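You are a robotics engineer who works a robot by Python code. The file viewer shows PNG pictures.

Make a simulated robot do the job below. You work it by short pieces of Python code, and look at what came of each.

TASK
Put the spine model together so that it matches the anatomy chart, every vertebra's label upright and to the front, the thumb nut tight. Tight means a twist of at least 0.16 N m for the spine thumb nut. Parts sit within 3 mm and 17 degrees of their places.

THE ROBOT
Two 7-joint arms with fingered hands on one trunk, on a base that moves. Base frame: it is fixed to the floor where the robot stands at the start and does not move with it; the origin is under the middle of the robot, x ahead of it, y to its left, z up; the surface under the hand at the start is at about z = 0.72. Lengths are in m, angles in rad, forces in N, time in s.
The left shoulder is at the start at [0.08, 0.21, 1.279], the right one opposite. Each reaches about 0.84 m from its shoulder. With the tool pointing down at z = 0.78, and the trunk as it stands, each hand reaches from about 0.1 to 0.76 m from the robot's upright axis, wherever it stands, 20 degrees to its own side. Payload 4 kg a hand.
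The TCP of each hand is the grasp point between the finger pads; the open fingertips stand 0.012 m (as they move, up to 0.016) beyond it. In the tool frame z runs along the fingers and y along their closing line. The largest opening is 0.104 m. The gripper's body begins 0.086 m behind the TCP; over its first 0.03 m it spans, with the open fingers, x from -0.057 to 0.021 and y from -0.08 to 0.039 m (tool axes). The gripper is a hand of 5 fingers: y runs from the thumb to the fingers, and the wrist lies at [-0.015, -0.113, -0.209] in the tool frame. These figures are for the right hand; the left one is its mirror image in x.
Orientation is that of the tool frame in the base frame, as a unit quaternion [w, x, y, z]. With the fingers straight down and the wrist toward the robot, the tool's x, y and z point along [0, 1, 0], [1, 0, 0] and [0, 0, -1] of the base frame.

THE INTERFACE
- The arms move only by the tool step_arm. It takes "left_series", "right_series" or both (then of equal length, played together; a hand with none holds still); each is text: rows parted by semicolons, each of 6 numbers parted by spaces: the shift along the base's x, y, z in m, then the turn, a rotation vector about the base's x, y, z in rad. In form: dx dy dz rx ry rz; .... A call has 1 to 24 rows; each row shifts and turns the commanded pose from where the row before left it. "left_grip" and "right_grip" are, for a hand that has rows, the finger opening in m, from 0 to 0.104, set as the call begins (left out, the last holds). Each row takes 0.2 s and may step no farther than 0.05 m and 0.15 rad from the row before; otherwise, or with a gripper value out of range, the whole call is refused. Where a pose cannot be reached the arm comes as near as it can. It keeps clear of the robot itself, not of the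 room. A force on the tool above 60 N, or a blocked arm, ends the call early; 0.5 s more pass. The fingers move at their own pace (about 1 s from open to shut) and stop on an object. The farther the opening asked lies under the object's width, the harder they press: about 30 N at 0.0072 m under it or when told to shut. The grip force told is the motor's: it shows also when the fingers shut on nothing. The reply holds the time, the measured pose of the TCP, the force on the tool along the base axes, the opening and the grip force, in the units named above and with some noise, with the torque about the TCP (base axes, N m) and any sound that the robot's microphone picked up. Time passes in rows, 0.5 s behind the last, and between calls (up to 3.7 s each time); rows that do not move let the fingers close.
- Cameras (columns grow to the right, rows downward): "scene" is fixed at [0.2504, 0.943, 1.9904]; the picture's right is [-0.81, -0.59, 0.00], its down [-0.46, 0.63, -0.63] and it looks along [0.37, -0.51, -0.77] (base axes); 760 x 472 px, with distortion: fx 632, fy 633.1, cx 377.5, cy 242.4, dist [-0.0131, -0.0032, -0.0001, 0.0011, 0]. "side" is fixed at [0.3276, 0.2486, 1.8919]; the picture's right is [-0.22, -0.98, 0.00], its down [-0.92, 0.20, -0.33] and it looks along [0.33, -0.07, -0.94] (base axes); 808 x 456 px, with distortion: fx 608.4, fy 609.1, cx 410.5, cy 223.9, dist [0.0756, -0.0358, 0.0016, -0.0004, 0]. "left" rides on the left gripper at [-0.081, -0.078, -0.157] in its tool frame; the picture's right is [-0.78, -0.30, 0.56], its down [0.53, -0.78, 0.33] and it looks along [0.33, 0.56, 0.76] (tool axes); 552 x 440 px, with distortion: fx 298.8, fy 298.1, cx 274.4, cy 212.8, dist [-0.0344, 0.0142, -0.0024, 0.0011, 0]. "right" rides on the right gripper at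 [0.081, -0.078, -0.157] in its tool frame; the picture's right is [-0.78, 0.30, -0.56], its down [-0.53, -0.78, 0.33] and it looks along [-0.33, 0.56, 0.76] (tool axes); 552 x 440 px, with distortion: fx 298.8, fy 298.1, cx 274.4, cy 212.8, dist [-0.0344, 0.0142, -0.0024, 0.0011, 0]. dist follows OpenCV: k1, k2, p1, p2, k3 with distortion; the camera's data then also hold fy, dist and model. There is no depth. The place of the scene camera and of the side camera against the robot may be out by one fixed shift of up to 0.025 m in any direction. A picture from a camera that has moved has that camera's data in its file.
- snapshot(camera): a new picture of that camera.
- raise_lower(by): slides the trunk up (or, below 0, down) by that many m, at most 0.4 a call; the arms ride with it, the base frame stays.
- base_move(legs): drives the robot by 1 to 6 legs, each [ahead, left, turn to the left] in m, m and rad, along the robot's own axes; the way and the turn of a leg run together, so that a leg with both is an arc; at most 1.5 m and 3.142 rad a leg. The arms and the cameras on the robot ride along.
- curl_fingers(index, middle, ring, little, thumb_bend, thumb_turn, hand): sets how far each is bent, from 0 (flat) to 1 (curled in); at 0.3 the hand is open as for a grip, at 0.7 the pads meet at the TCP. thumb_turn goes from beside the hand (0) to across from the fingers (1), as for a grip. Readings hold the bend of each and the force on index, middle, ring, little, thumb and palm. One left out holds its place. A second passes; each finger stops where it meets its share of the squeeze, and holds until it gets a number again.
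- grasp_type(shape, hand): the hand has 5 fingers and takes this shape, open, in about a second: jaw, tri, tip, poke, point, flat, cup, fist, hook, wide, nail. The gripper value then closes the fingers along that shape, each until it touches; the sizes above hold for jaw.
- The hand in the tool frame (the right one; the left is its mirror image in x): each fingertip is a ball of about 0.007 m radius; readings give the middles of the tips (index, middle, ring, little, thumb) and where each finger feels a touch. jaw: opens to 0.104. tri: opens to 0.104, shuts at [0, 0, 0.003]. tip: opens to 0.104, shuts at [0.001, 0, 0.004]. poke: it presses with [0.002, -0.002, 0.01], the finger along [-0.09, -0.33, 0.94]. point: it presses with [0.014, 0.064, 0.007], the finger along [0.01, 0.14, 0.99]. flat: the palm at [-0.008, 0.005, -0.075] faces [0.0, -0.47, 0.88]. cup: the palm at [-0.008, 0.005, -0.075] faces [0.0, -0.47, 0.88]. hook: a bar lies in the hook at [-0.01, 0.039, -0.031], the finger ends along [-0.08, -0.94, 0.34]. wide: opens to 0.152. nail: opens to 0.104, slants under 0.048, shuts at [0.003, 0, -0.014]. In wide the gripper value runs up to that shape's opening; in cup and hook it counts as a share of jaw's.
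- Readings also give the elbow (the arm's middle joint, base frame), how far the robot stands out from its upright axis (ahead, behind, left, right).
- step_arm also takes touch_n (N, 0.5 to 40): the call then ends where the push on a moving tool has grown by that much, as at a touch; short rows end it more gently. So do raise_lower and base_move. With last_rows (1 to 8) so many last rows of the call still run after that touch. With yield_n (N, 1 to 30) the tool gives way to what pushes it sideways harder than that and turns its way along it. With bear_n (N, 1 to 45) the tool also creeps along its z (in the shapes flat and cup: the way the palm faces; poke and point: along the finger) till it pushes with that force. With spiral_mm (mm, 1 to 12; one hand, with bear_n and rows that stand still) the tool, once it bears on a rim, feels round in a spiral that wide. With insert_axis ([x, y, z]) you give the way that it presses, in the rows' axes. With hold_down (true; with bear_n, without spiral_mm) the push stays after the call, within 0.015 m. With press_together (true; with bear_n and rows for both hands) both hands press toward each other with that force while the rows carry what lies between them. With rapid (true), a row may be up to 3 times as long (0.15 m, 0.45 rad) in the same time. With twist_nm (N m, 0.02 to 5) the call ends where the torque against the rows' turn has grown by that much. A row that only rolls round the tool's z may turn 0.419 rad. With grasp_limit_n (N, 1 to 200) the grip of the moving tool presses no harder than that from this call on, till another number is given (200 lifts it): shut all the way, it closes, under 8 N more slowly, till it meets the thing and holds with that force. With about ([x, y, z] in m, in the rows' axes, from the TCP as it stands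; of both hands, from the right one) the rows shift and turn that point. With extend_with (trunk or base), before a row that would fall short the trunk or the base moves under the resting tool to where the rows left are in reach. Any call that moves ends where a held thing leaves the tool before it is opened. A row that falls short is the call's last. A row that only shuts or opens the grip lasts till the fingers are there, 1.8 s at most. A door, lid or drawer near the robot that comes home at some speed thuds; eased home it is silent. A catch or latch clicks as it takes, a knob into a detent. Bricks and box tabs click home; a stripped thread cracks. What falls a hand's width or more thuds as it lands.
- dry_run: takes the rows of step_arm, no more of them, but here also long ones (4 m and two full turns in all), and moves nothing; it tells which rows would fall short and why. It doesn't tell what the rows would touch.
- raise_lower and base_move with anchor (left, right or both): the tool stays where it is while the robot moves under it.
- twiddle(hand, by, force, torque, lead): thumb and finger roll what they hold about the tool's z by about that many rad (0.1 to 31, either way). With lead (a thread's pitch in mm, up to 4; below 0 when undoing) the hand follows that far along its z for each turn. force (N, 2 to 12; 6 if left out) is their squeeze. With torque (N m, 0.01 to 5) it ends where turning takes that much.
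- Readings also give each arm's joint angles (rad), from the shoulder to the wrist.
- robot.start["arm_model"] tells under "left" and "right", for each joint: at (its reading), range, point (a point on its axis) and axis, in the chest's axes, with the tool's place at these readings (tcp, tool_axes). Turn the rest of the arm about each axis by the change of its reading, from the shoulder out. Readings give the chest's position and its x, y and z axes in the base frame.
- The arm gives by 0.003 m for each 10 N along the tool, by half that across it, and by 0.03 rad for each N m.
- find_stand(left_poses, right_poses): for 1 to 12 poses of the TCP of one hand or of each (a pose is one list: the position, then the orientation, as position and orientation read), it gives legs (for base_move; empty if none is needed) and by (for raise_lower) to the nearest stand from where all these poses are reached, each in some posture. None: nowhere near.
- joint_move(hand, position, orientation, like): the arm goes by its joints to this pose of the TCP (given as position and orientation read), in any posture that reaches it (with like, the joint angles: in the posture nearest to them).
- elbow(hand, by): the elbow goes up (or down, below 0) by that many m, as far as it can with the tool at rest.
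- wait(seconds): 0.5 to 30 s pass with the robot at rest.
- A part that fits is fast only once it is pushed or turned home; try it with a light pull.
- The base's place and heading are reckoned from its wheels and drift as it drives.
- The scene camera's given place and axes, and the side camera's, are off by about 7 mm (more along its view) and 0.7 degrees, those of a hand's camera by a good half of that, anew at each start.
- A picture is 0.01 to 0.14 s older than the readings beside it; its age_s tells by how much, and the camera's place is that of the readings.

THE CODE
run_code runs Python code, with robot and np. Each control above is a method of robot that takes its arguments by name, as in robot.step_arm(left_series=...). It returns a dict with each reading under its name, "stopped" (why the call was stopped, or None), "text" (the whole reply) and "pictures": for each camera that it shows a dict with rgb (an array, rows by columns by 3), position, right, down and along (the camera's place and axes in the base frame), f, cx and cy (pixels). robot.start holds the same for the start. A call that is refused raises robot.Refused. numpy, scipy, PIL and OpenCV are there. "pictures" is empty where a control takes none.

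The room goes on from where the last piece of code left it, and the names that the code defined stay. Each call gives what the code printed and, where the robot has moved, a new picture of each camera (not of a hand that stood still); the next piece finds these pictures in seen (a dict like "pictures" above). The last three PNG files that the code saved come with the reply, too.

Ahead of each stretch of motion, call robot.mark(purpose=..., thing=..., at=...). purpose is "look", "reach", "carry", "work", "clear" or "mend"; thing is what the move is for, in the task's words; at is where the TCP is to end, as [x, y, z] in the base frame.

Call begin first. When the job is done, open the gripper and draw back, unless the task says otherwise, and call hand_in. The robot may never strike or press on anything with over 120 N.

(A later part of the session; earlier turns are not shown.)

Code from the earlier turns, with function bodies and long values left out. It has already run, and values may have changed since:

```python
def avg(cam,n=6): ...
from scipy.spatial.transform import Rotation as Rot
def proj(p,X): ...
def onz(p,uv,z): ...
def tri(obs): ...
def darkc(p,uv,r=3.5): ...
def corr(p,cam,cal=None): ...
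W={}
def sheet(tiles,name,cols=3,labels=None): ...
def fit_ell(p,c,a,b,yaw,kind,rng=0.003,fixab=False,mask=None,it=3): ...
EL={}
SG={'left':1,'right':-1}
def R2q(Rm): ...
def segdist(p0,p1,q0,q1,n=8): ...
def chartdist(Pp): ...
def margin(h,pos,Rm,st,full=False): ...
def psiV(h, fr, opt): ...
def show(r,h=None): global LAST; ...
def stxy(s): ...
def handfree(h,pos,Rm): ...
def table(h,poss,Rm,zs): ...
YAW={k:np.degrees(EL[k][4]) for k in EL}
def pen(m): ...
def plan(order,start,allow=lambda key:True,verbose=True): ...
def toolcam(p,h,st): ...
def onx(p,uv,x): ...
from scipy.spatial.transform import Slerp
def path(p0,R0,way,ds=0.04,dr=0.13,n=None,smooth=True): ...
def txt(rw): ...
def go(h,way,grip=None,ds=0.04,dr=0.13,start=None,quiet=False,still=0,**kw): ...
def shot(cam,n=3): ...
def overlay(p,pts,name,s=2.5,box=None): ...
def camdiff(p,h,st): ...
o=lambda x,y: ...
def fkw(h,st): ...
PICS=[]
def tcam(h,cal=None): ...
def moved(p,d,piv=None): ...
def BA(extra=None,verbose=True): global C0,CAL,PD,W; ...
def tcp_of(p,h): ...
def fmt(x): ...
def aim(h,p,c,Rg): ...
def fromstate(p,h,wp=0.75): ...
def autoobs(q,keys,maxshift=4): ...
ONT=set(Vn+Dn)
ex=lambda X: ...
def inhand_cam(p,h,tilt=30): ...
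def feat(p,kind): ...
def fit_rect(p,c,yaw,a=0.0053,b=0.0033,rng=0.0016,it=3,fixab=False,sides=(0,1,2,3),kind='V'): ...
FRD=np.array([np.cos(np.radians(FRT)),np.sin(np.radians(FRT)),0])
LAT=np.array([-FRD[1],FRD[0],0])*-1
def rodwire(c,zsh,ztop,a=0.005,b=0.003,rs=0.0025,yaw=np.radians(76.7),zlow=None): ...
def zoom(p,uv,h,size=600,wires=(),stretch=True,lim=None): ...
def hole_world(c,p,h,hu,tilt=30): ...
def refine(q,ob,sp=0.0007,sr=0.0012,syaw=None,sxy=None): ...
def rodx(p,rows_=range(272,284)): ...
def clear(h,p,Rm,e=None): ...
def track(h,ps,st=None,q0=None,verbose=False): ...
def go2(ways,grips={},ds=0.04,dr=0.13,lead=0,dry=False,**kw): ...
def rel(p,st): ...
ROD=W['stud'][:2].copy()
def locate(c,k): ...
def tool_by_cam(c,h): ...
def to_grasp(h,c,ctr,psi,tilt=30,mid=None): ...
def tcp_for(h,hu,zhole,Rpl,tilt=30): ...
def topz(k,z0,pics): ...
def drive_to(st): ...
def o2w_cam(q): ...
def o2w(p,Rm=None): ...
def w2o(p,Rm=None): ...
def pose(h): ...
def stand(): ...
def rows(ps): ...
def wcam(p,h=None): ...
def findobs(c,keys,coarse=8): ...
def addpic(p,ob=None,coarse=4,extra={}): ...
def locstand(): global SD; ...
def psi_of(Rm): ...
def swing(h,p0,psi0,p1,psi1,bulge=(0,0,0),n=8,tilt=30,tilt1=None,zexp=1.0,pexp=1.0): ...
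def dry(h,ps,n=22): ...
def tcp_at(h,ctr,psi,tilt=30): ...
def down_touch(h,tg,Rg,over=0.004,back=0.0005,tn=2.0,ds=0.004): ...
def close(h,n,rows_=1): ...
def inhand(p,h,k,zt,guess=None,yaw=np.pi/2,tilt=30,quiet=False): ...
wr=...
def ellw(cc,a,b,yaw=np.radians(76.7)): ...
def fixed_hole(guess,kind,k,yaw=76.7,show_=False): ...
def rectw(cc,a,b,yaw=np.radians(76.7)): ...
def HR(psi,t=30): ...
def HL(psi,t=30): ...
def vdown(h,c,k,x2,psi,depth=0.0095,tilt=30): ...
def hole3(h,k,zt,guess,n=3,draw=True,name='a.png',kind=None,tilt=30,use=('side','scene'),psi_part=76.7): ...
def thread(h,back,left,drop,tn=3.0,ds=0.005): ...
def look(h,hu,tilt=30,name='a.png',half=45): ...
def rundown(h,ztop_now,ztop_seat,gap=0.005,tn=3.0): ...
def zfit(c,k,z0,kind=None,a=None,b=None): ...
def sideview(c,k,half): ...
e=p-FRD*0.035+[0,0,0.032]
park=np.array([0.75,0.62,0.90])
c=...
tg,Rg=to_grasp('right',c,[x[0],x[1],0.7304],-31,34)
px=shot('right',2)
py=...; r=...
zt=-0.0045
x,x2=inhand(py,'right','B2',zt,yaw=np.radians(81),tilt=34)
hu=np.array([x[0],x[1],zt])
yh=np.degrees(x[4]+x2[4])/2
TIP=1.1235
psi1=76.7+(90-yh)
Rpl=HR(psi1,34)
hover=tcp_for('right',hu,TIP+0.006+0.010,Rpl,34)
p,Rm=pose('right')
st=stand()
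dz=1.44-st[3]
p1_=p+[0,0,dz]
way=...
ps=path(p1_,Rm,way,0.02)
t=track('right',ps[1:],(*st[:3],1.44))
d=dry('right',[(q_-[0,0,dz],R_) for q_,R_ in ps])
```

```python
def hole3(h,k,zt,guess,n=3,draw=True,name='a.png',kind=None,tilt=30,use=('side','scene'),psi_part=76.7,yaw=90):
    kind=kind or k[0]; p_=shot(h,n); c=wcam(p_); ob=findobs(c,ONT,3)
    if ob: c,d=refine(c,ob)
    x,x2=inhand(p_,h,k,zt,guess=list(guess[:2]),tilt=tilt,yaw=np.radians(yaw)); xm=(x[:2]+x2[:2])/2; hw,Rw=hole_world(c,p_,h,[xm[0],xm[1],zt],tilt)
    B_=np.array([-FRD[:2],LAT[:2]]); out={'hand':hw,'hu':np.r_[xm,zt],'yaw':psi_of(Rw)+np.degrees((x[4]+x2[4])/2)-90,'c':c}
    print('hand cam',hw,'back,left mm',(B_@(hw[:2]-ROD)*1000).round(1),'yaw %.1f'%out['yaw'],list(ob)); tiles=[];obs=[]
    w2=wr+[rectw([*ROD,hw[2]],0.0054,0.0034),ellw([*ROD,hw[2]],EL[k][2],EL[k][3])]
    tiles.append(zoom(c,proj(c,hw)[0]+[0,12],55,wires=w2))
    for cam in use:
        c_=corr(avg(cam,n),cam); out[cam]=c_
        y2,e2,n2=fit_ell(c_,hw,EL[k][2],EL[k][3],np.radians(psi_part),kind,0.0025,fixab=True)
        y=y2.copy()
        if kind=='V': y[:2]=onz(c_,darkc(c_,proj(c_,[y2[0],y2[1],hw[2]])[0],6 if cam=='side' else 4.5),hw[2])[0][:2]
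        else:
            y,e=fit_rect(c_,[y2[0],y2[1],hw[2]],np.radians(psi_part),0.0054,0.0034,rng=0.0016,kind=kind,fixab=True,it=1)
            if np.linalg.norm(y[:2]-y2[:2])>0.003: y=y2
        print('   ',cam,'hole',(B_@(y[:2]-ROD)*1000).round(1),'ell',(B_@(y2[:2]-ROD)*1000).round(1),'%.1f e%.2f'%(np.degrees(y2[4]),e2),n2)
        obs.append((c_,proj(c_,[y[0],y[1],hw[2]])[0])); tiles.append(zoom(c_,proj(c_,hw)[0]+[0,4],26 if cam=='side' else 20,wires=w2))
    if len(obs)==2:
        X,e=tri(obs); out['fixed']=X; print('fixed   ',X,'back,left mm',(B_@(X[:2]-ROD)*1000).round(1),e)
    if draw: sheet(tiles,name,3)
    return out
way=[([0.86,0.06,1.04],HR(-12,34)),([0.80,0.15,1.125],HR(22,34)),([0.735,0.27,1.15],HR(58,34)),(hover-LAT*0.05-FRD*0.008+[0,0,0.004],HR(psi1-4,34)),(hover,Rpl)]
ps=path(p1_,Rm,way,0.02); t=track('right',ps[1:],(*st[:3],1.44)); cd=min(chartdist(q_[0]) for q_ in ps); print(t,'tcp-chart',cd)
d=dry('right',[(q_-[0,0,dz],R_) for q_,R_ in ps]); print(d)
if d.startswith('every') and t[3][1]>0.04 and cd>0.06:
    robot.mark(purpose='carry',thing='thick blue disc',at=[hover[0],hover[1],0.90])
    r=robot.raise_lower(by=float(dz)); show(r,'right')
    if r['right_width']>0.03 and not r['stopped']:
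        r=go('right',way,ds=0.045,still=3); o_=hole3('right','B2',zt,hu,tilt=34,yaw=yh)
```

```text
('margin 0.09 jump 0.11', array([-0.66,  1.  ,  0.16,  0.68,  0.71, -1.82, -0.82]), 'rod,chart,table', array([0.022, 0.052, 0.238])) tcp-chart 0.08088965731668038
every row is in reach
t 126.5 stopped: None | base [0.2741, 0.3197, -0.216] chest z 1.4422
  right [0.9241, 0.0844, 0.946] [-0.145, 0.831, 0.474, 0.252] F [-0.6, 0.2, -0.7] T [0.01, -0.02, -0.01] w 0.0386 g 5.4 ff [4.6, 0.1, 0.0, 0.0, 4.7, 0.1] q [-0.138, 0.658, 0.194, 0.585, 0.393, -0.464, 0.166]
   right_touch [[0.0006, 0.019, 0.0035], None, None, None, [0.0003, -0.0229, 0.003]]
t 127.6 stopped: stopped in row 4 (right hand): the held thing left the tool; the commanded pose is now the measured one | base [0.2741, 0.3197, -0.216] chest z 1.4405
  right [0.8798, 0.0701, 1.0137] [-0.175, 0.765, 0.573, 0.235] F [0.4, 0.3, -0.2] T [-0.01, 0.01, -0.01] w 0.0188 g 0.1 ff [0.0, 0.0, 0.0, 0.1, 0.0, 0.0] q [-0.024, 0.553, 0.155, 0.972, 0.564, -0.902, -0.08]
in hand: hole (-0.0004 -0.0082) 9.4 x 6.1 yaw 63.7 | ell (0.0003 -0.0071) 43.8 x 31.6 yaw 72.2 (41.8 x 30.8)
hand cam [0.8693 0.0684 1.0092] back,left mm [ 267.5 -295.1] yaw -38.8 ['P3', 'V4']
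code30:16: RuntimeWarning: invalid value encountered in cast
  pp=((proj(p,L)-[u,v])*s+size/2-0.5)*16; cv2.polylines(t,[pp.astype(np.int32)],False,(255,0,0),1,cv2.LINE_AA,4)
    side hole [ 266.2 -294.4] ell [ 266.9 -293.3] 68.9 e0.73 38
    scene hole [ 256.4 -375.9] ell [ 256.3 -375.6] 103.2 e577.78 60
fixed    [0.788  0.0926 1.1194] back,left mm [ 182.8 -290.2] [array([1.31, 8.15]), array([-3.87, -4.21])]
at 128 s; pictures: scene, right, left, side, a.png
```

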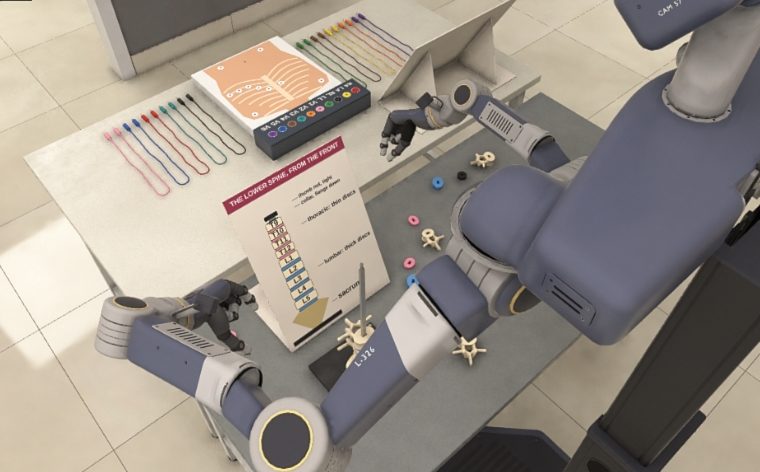

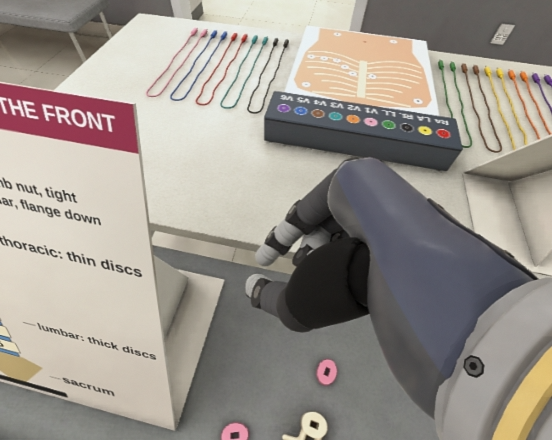

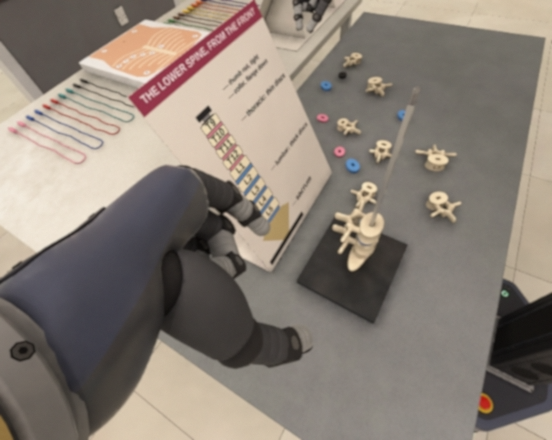

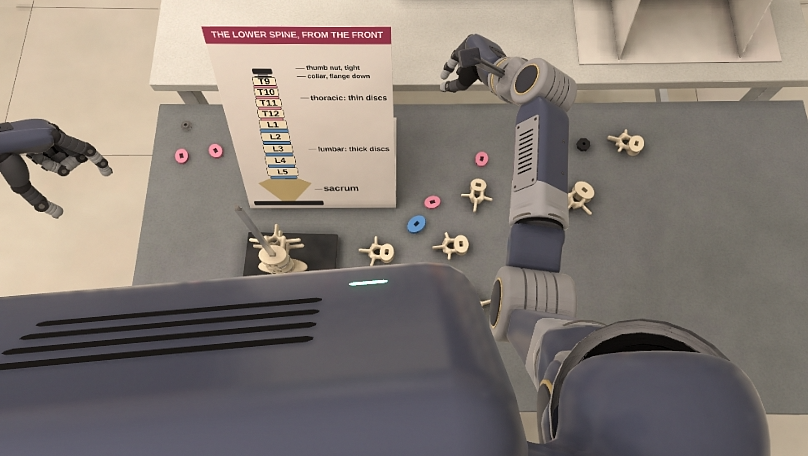

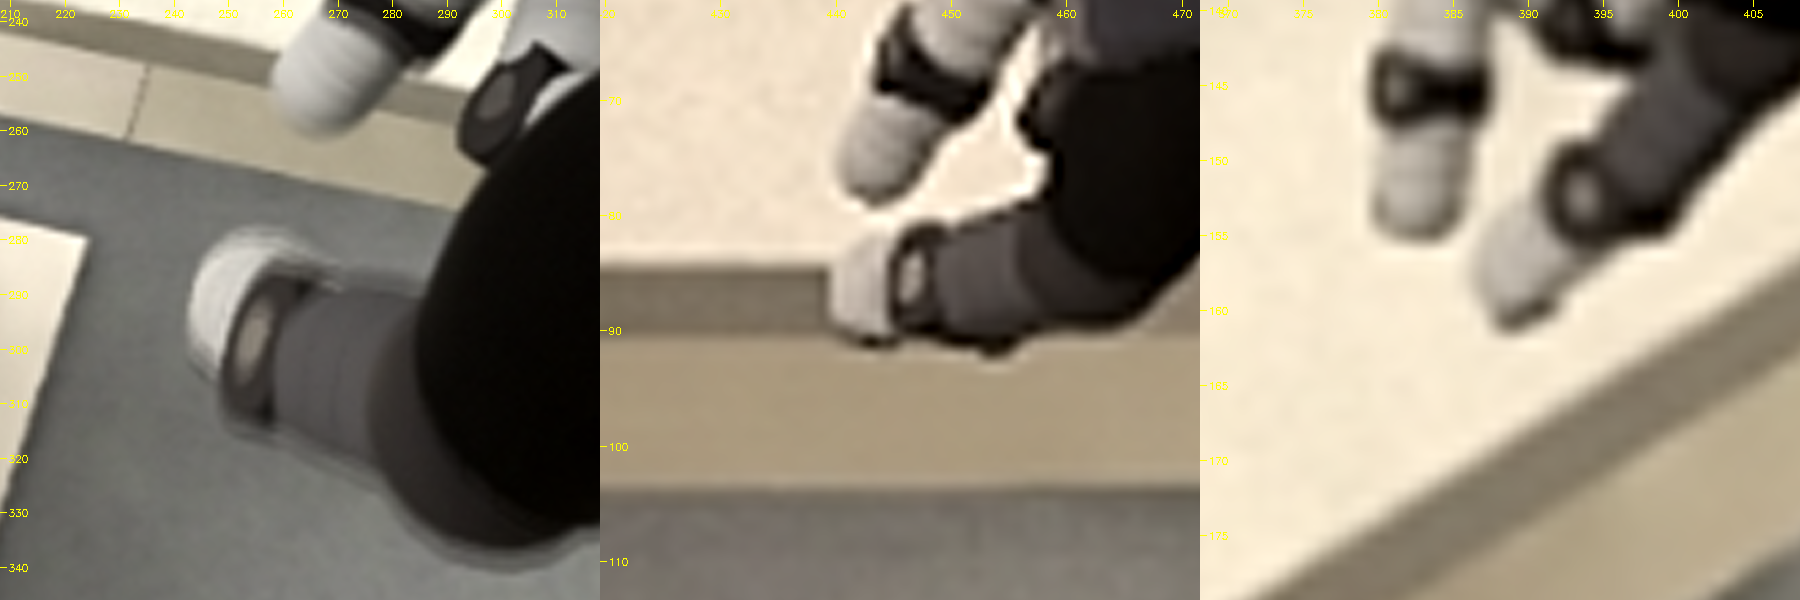

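```python
s1=shot('side',5); s2=shot('scene',5); s3=shot('left',3); cs1=corr(s1,'side'); cs2=corr(s2,'scene')
for k,uv,yw in[('B2',(416.5,224),-45),('P4',(432.3,201.5),-70)]:
    n=darkc(s1,uv,3.5); c_=onz(cs1,n,W[k][2])[0]; x2,e,n_=fit_ell(cs1,c_,EL[k][2],EL[k][3],np.radians(yw),k[0],0.004,it=5); print(k,'was',W[k],'now',c_,fmt(x2),e)
    W[k]=c_; EL[k][4]=x2[4]; YAW[k]=np.degrees(x2[4])
    for P_ in PICS: P_['obs'].pop(k,None)
ONT.add('B2')
for k in('V2','V3','V4','P3','V6'): print(k,onz(cs1,darkc(s1,proj(cs1,W[k])[0],3.6),W[k][2])[0]-W[k])
sheet([zoom(cs1,(425,220),45),zoom(cs2,(412,272),25),zoom(s3,(352,165),35)],'a.png',3)
st=stand()
for psi in(YAW['B2']+90,YAW['B2']-90):
    tg,Rg=tcp_at('right',[*W['B2'][:2],0.7304],psi); print(psi,[round(margin('right',tg,Rg,(*st[:3],z)),2) for z in(1.15,1.2,1.25,1.3)],clear('right',tg,Rg))
```

```text
B2 was [0.9183 0.0857 0.7282] now [0.7322 0.1479 0.7282] (0.7314 0.1483) 43.0 x 31.2 yaw -57.6 0.07306738078604397
P4 was [0.7909 0.103  0.725 ] now [0.7731 0.1048 0.725 ] (0.7726 0.1052) 34.4 x 27.1 yaw -81.7 0.0770247333391785
V2 [-0.0003 -0.0001 -0.    ]
V3 [-0.0002  0.0004  0.    ]
V4 [ 0.0001  0.0001 -0.    ]
P3 [ 0.0002 -0.0001  0.    ]
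V6 [ 0.0001 -0.0002  0.    ]
32.407098375375625 [np.float64(0.91), np.float64(0.75), np.float64(0.54), np.float64(0.25)] [0.2537 0.0003 0.0114]
-147.59290162462437 [np.float64(0.16), np.float64(0.13), -1, -1] [0.0684 0.0108 0.0114]
at 128 s; pictures: a.png
```

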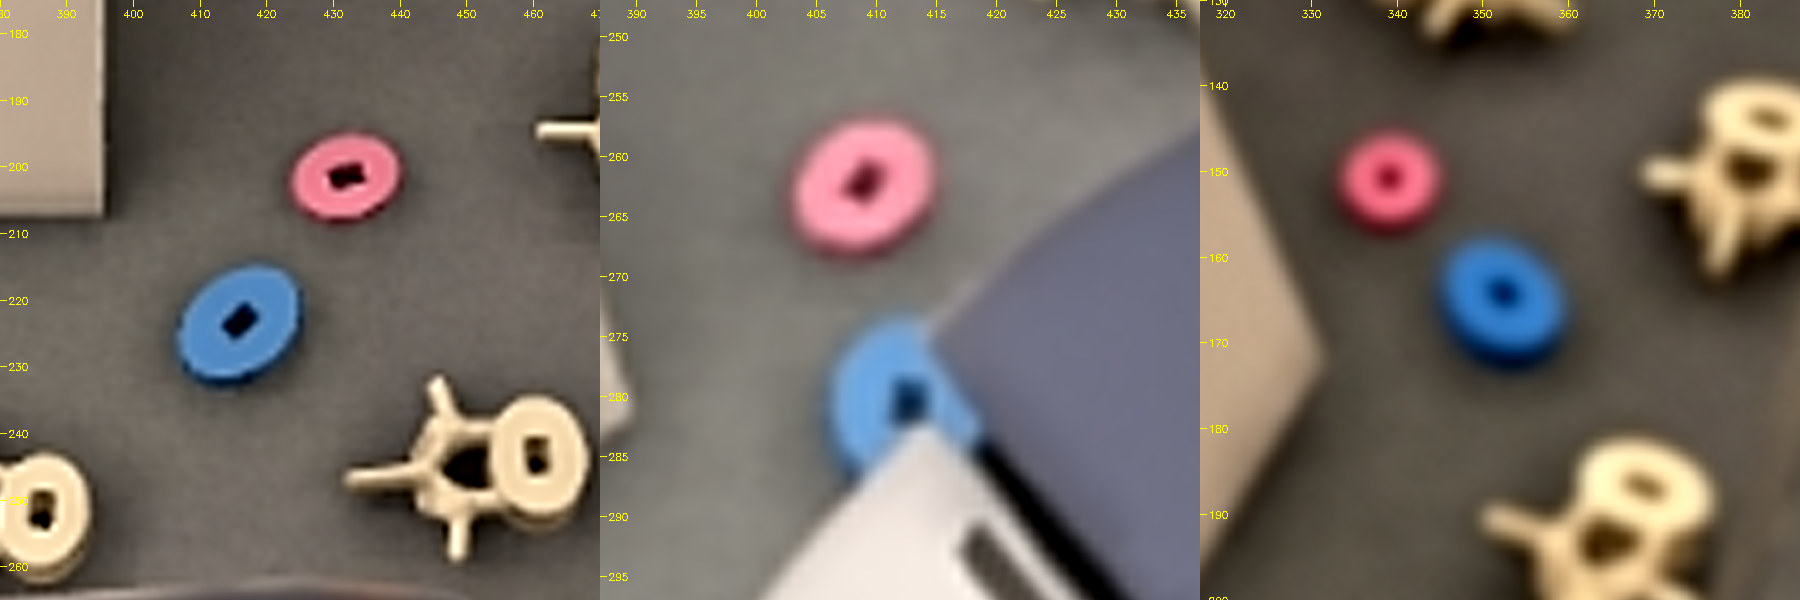

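```python
def path(p0,R0,way,ds=0.04,dr=0.13,n=None,smooth=True,ease=True):
    Pw=[np.array(p0,float)]+[np.array(w[0],float) for w in way]; Rw=[R0]+[w[1] for w in way]
    if Rw[-1] is None: Rw[-1]=[r_ for r_ in Rw if r_ is not None][-1]
    L=np.r_[0,np.cumsum([np.linalg.norm(Pw[i+1]-Pw[i]) +1e-6 for i in range(len(way))])]
    idx=[i for i,r_ in enumerate(Rw) if r_ is not None]; sl=Slerp(L[idx],Rot.from_matrix([Rw[i] for i in idx]))
    s=np.concatenate([np.linspace(L[i],L[i+1],200,endpoint=False) for i in range(len(way))]+[[L[-1]]])
    Pd=np.stack([np.interp(s,L,np.array(Pw)[:,k]) for k in range(3)],1); Rd=sl(np.clip(s,L[0],L[idx[-1]]))
    c=np.r_[0,np.cumsum(np.maximum(np.linalg.norm(np.diff(Pd,axis=0),axis=1)/ds,(Rd[1:]*Rd[:-1].inv()).magnitude()/dr)+1e-9)]
    ez=ease and ds>=0.015 and c[-1]>2.5
    n=n or max(1,int(np.ceil(c[-1]-1e-3+(2.2 if ez else 0))))
    wgt=np.ones(n)
    if ez and n>=5:
        wgt[:2]=[0.3,0.65]; wgt[-2:]=[0.6,0.25]
    ss=np.interp(np.r_[0,np.cumsum(wgt)]/wgt.sum()*c[-1],c,s)
    Pn=np.stack([np.interp(ss,L,np.array(Pw)[:,k]) for k in range(3)],1); Rn=sl(np.clip(ss,L[0],L[idx[-1]])).as_matrix()
    if smooth and n>3 and len(way)>1:
        a,b=wgt[:-1,None],wgt[1:,None]; Pn[1:-1]=0.5*Pn[1:-1]+0.5*(b*Pn[:-2]+a*Pn[2:])/(a+b)
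    return list(zip(Pn,Rn))
MID=np.array([0.0003,-0.003,0.0036])
psi=YAW['B2']+90; tg,Rg=tcp_at('right',[*W['B2'][:2],0.7304],psi); dz=-0.215
way=[([0.79,0.08,1.0],HR(10,32)),(tg+[0,0,0.03-dz],Rg)]
ps=path(*pose('right'),way); print(track('right',ps[1:]),dry('right',ps))
robot.mark(purpose='mend',thing='thick blue disc',at=list(tg))
r=go('right',way,grip=0.045)
r=robot.raise_lower(by=dz); show(r,'right')
pz=shot('right',3); ob=addpic(pz); c=locstand(); x,x2=locate(c,'B2'); print(r['right_fingertips'],pose('right')[0]-tg)
sheet([zoom(pz,(265,260),90)],'a.png',1)
```

```text
('margin 0.59 jump 0.14', array([-0.03,  0.46,  0.13,  1.02,  0.75, -1.42, -0.8 ]), 'rod,chart,table', array([0.254, 0.079, 0.256])) every row is in reach
t 130.2 stopped: None | base [0.2741, 0.3197, -0.216] chest z 1.4403
  right [0.7374, 0.1506, 0.9798] [-0.228, 0.464, 0.847, 0.124] F [-0.5, -0.6, 0.0] T [0.02, 0.02, 0.01] w 0.0432 g 0.0 ff [0.0, 0.0, 0.1, 0.0, 0.1, 0.0] q [0.037, 0.442, 0.024, 1.042, 0.801, -1.41, -0.773]
t 133.3 stopped: None | base [0.2741, 0.3197, -0.216] chest z 1.2253
  right [0.7364, 0.15, 0.7659] [-0.228, 0.464, 0.847, 0.125] F [-0.2, 0.8, 0.5] T [-0.03, -0.02, 0.02] w 0.0432 g 0.2 ff [0.0, 0.0, 0.1, 0.0, 0.0, 0.0] q [0.031, 0.442, 0.031, 1.044, 0.798, -1.412, -0.771]
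drift [-0.0007 -0.0023 -0.0052] last pic [ 0.0009 -0.0002 -0.0001 -0.0002 -0.0006 -0.0002] ['V2', 'B2'] rms 0.51
B2 hole (0.7322 0.1479) 10.8 x 6.8 yaw -58.8 | ell (0.7319 0.1482) 42.1 x 30.3 yaw -55.2 map [0.7322 0.1479 0.7282]
[[-0.0003, 0.0297, 0.0036], [-0.0081, -0.0041, -0.0473], [-0.0246, -0.0073, -0.0553], [-0.0366, -0.0084, -0.0622], [0.0004, -0.0301, 0.0034]] [-0.0012 -0.0008  0.0322]
at 133 s; pictures: scene, right, left, side, a.png
```

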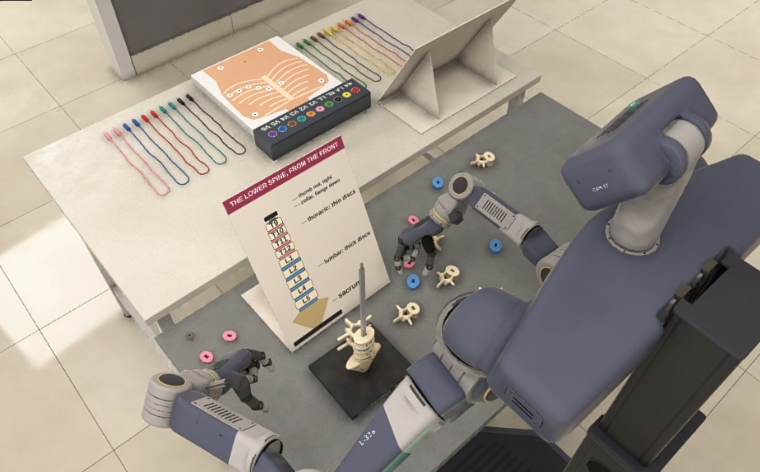

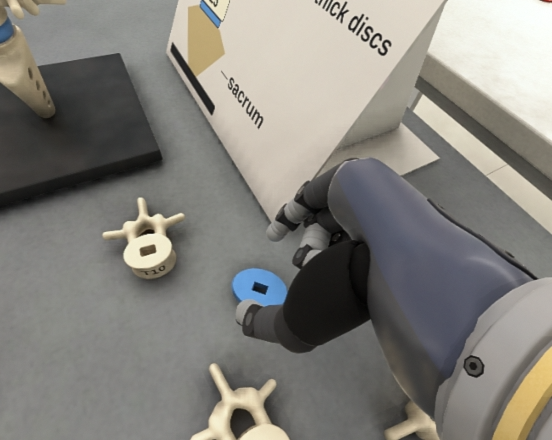

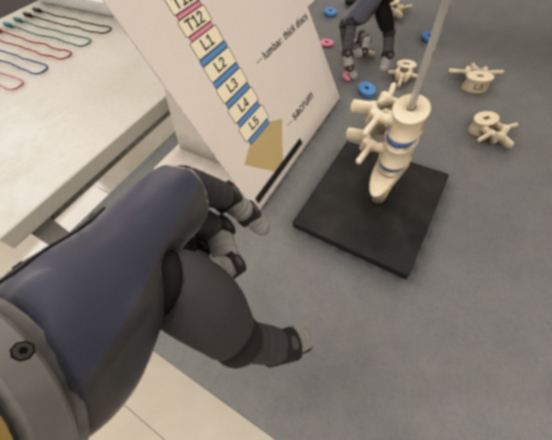

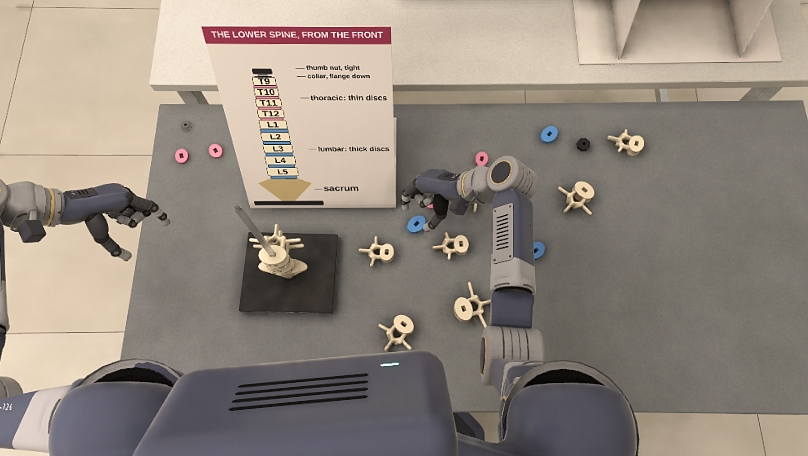

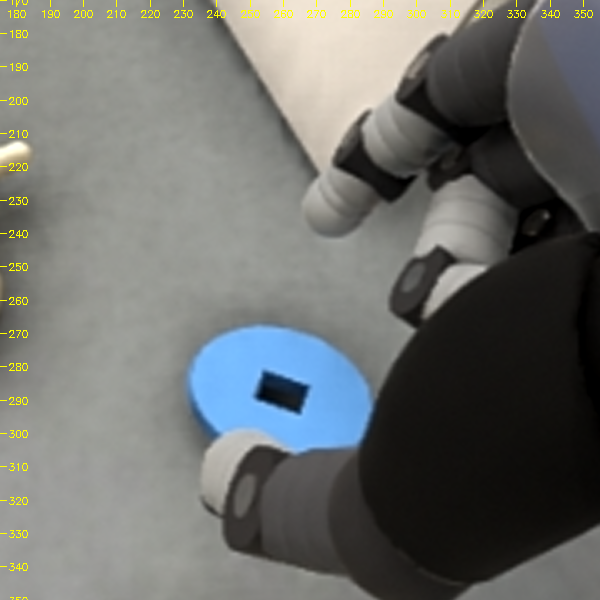

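```python
def pick_disc(h,c,k,x,psi,yaw_in,limit=14,tilt=30,zmax=0.7345,over=0.004):
    tg,Rg=to_grasp(h,c,[x[0],x[1],0.7304],psi,tilt)
    r=down_touch(h,tg,Rg,over=over)
    pa_=shot(h,2); zt=W[k][2]-0.7328; x,x2=inhand(pa_,h,k,zt,yaw=np.radians(yaw_in),tilt=tilt)
    if not(abs(x2[0]-0.002*SG[h])<0.002 and r[h+'_position'][2]<zmax and r['stopped']):
        print('NOT CLOSED'); sheet([zoom(pa_,(270,275),60)],'a.png',1); return None
    r=close(h,limit,4); print(r[h+'_fingertips'][0],r[h+'_fingertips'][4])
    pb_=shot(h,2); x,x2=inhand(pb_,h,k,zt,yaw=np.radians(yaw_in),tilt=tilt)
    sheet([zoom(pa_,(270,275),55),zoom(pb_,(270,275),55)],'a.png',2)
    return dict(hu=np.array([(x[0]+x2[0])/2,(x[1]+x2[1])/2,zt]),yaw=np.degrees(x[4]+x2[4])/2,pic=pb_)
G=pick_disc('right',c,'B2',x,32.0,0)
```

```text
t 136.0 stopped: stopped in row 11 (right hand): the force on the tool changed by as much as was asked; the commanded pose now lies on the row's line, as far along as the tool got | base [0.2741, 0.3197, -0.216] chest z 1.2253
  right [0.7383, 0.1517, 0.7318] [-0.228, 0.464, 0.847, 0.125] F [0.3, -0.4, -0.2] T [0.02, 0.0, 0.0] w 0.0433 g 0.1 ff [0.0, 0.0, 0.0, 0.1, 0.0, 0.0] q [0.028, 0.454, 0.037, 0.918, 0.812, -1.332, -0.855]
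in hand: hole (-0.0016 -0.0034) 10.8 x 6.9 yaw -1.2 | ell (-0.0018 -0.0035) 42.0 x 30.5 yaw 0.1 (41.8 x 30.8)
t 138.1 stopped: None | base [0.2741, 0.3197, -0.216] chest z 1.2253
  right [0.7383, 0.1516, 0.7314] [-0.228, 0.464, 0.847, 0.125] F [-0.7, -1.0, 0.8] T [-0.01, -0.01, -0.01] w 0.0261 g 6.4 ff [6.5, 0.1, 0.1, 0.1, 6.3, 0.0] q [0.028, 0.454, 0.037, 0.916, 0.812, -1.332, -0.857]
   right_touch [[-0.0001, 0.0132, 0.0037], None, None, None, [-0.0004, -0.0164, 0.0027]]
[-0.0002, 0.019, 0.0044] [0.0018, -0.0237, 0.0034]
in hand: hole (-0.0013 -0.0016) 10.8 x 6.9 yaw -0.4 | ell (-0.0015 -0.0017) 42.2 x 30.6 yaw 1.3 (41.8 x 30.8)
at 138 s; pictures: scene, right, side, a.png
```

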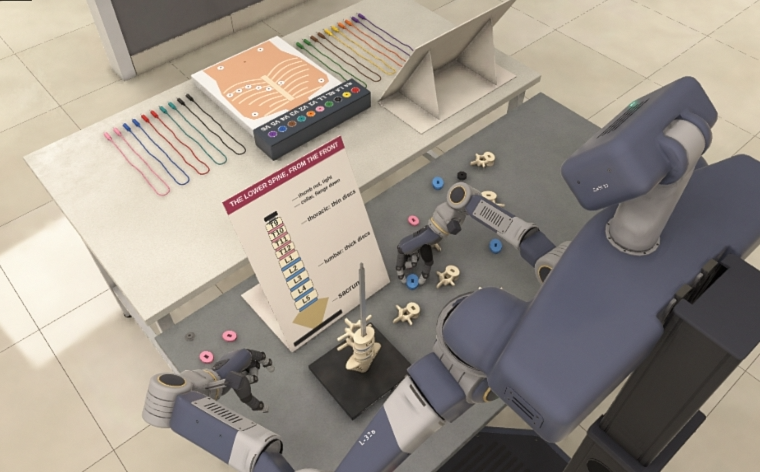

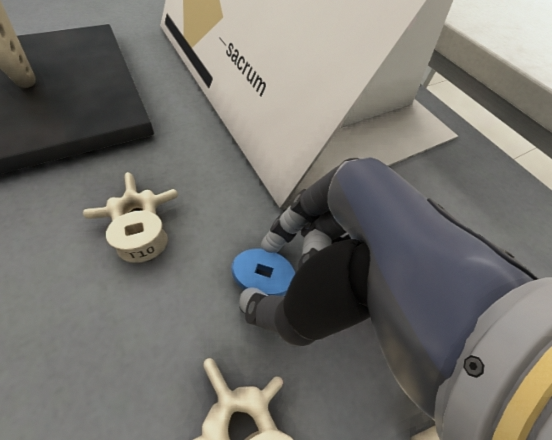

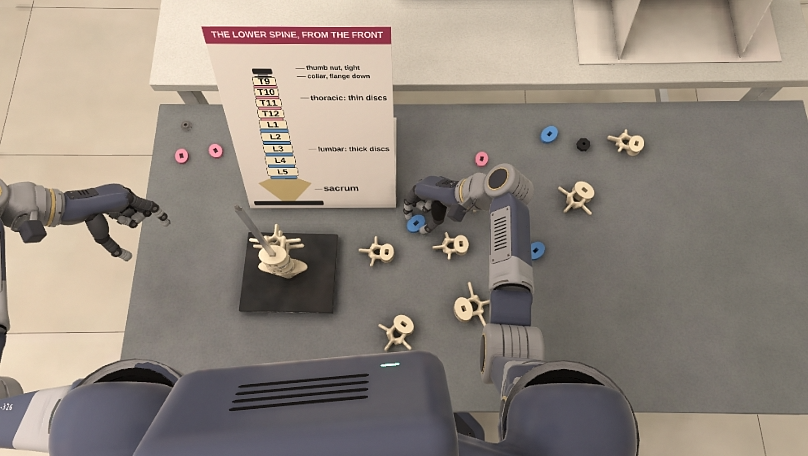

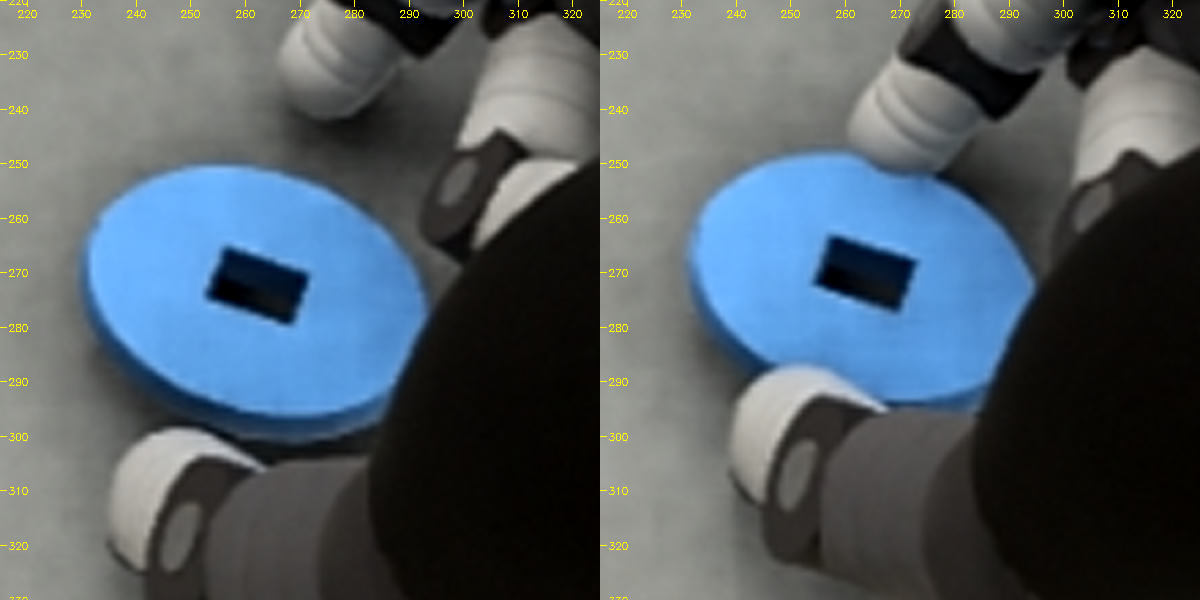

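```python
ONT.discard('B2'); hu=G['hu']; zt=hu[2]; psi1=-13.3-G['yaw']; Rpl=HR(psi1); hover=tcp_for('right',hu,TIP+0.006+0.010,Rpl)
p,Rm=pose('right'); st=stand(); dz=1.44-st[3]
way=[([0.71,0.24,1.10],HR(15)),(hover-LAT*0.06+[0,0,0.004],HR(psi1+3)),(hover,Rpl)]
ps=path(p+[0,0,dz],Rm,way,0.02); t=track('right',ps[1:],(*st[:3],1.44)); print(t); print(dry('right',[(q_-[0,0,dz],R_) for q_,R_ in ps]))
robot.mark(purpose='carry',thing='thick blue disc',at=[hover[0],hover[1],0.90])
r=robot.raise_lower(by=float(dz)); show(r,'right'); print(r['right_fingertips'][0],r['right_fingertips'][4])
pa_=shot('right',2); inhand(pa_,'right','B2',zt,yaw=0); sheet([zoom(pa_,(270,275),55)],'a.png',1)
```

```text
('margin 0.62 jump 0.16', array([-1.  ,  0.34,  0.  ,  1.76, -0.31, -1.35,  1.14]), 'rod,chart,table', array([0.034, 0.084, 0.229]))
every row is in reach
t 141.4 stopped: None | base [0.2741, 0.3197, -0.216] chest z 1.4386
  right [0.7386, 0.1513, 0.9464] [-0.228, 0.464, 0.847, 0.125] F [-0.8, -0.4, -0.5] T [-0.01, 0.01, -0.02] w 0.0261 g 6.7 ff [6.1, 0.0, 0.0, 0.0, 6.0, 0.1] q [0.03, 0.452, 0.035, 0.918, 0.813, -1.332, -0.857]
   right_touch [[-0.0003, 0.014, 0.0042], None, None, None, [0.0008, -0.0161, 0.0035]]
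[-0.0002, 0.019, 0.0044] [0.0018, -0.0237, 0.0034]
in hand: hole (-0.0012 -0.0017) 10.9 x 7.2 yaw 0.2 | ell (-0.0018 -0.0021) 42.0 x 31.2 yaw 2.3 (41.8 x 30.8)
at 141 s; pictures: scene, right, left, side, a.png
```

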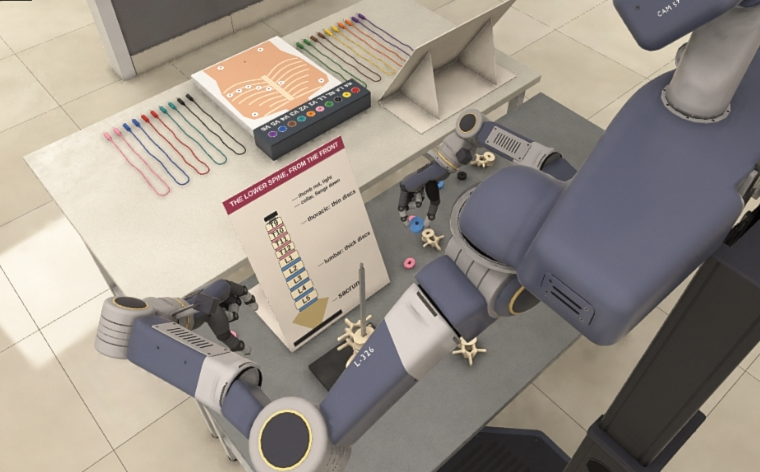

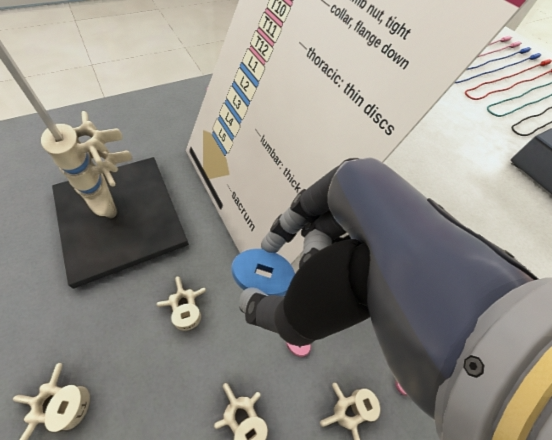

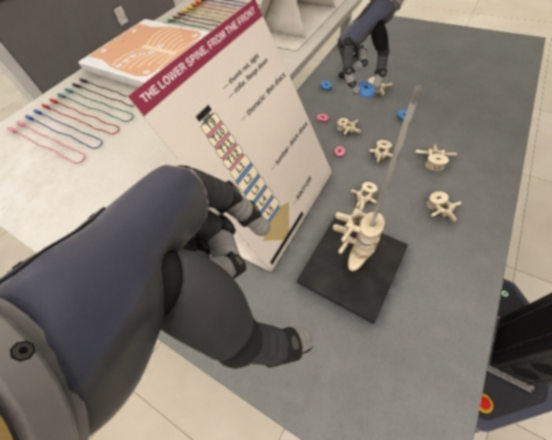

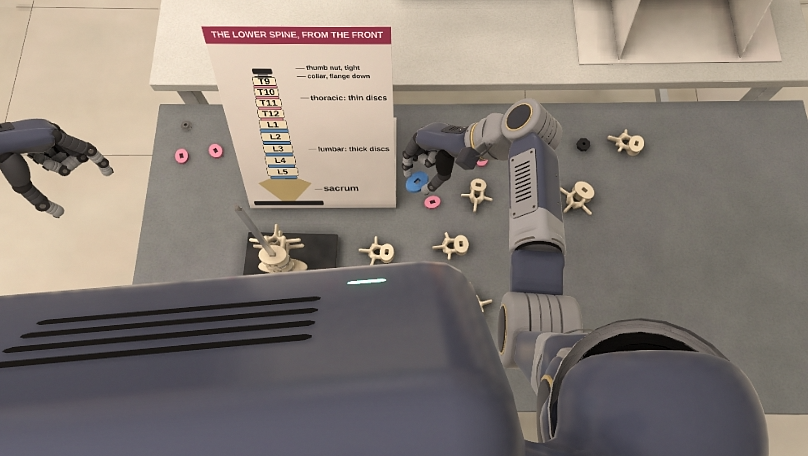

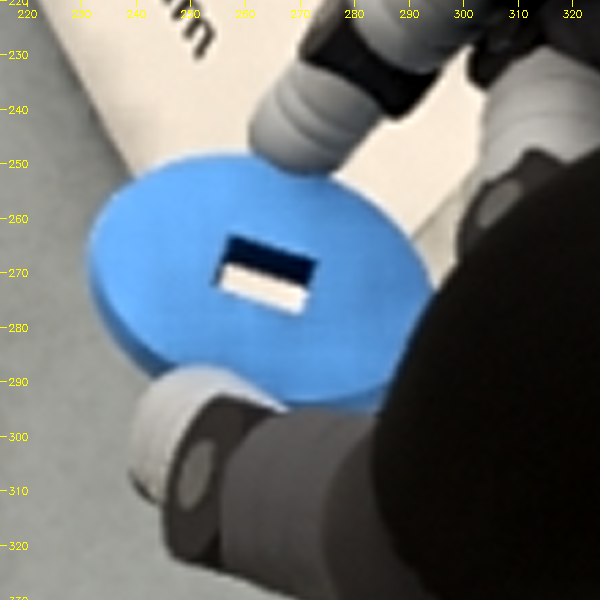

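```python
r=go('right',way,ds=0.04,still=2)
if not r['stopped']:
    o_=hole3('right','B2',zt,hu,yaw=0); s3=shot('left',3); c3=wcam(s3); c3,_=refine(c3,findobs(c3,ONT)); hw=o_['hand']
    sheet([zoom(c3,proj(c3,hw)[0]+[0,8],35,wires=wr+[rectw([*ROD,hw[2]],0.0054,0.0034),ellw([*ROD,hw[2]],0.021,0.0155)])],'b.png',1)
```

```text
t 144.3 stopped: None | base [0.2741, 0.3197, -0.216] chest z 1.4404
  right [0.6773, 0.4189, 1.1463] [-0.158, 0.76, 0.597, 0.2] F [0.2, -0.5, -0.7] T [0.06, 0.01, 0.03] w 0.0265 g 6.4 ff [5.3, 0.0, 0.0, 0.0, 5.3, 0.0] q [-0.716, 0.351, -0.354, 1.777, -0.26, -1.396, 1.241]
   right_touch [[-0.0012, 0.0138, 0.0036], None, None, None, [-0.0007, -0.0171, 0.0034]]
in hand: hole (0.0061 -0.0029) 10.3 x 2.7 yaw 6.8 | ell (0.0018 -0.0011) 39.9 x 28.8 yaw -11.7 (41.8 x 30.8)
hand cam [0.6734 0.412  1.1416] back,left mm [-2.2 -5.7] yaw -106.6 ['V2', 'P1', 'P2']
    side hole [ 0.3 -0.5] ell [-0.3 -1.6] 82.0 e0.10 33
    scene hole [-3.1 -0.7] ell [-2.9 -0.5] 79.5 e0.19 79
fixed    [0.6756 0.4164 1.1411] back,left mm [-1.1 -0.9] [array([0.31, 1.11]), array([-0.67, -0.59])]
at 144 s; pictures: scene, right, side, a.png, b.png
```

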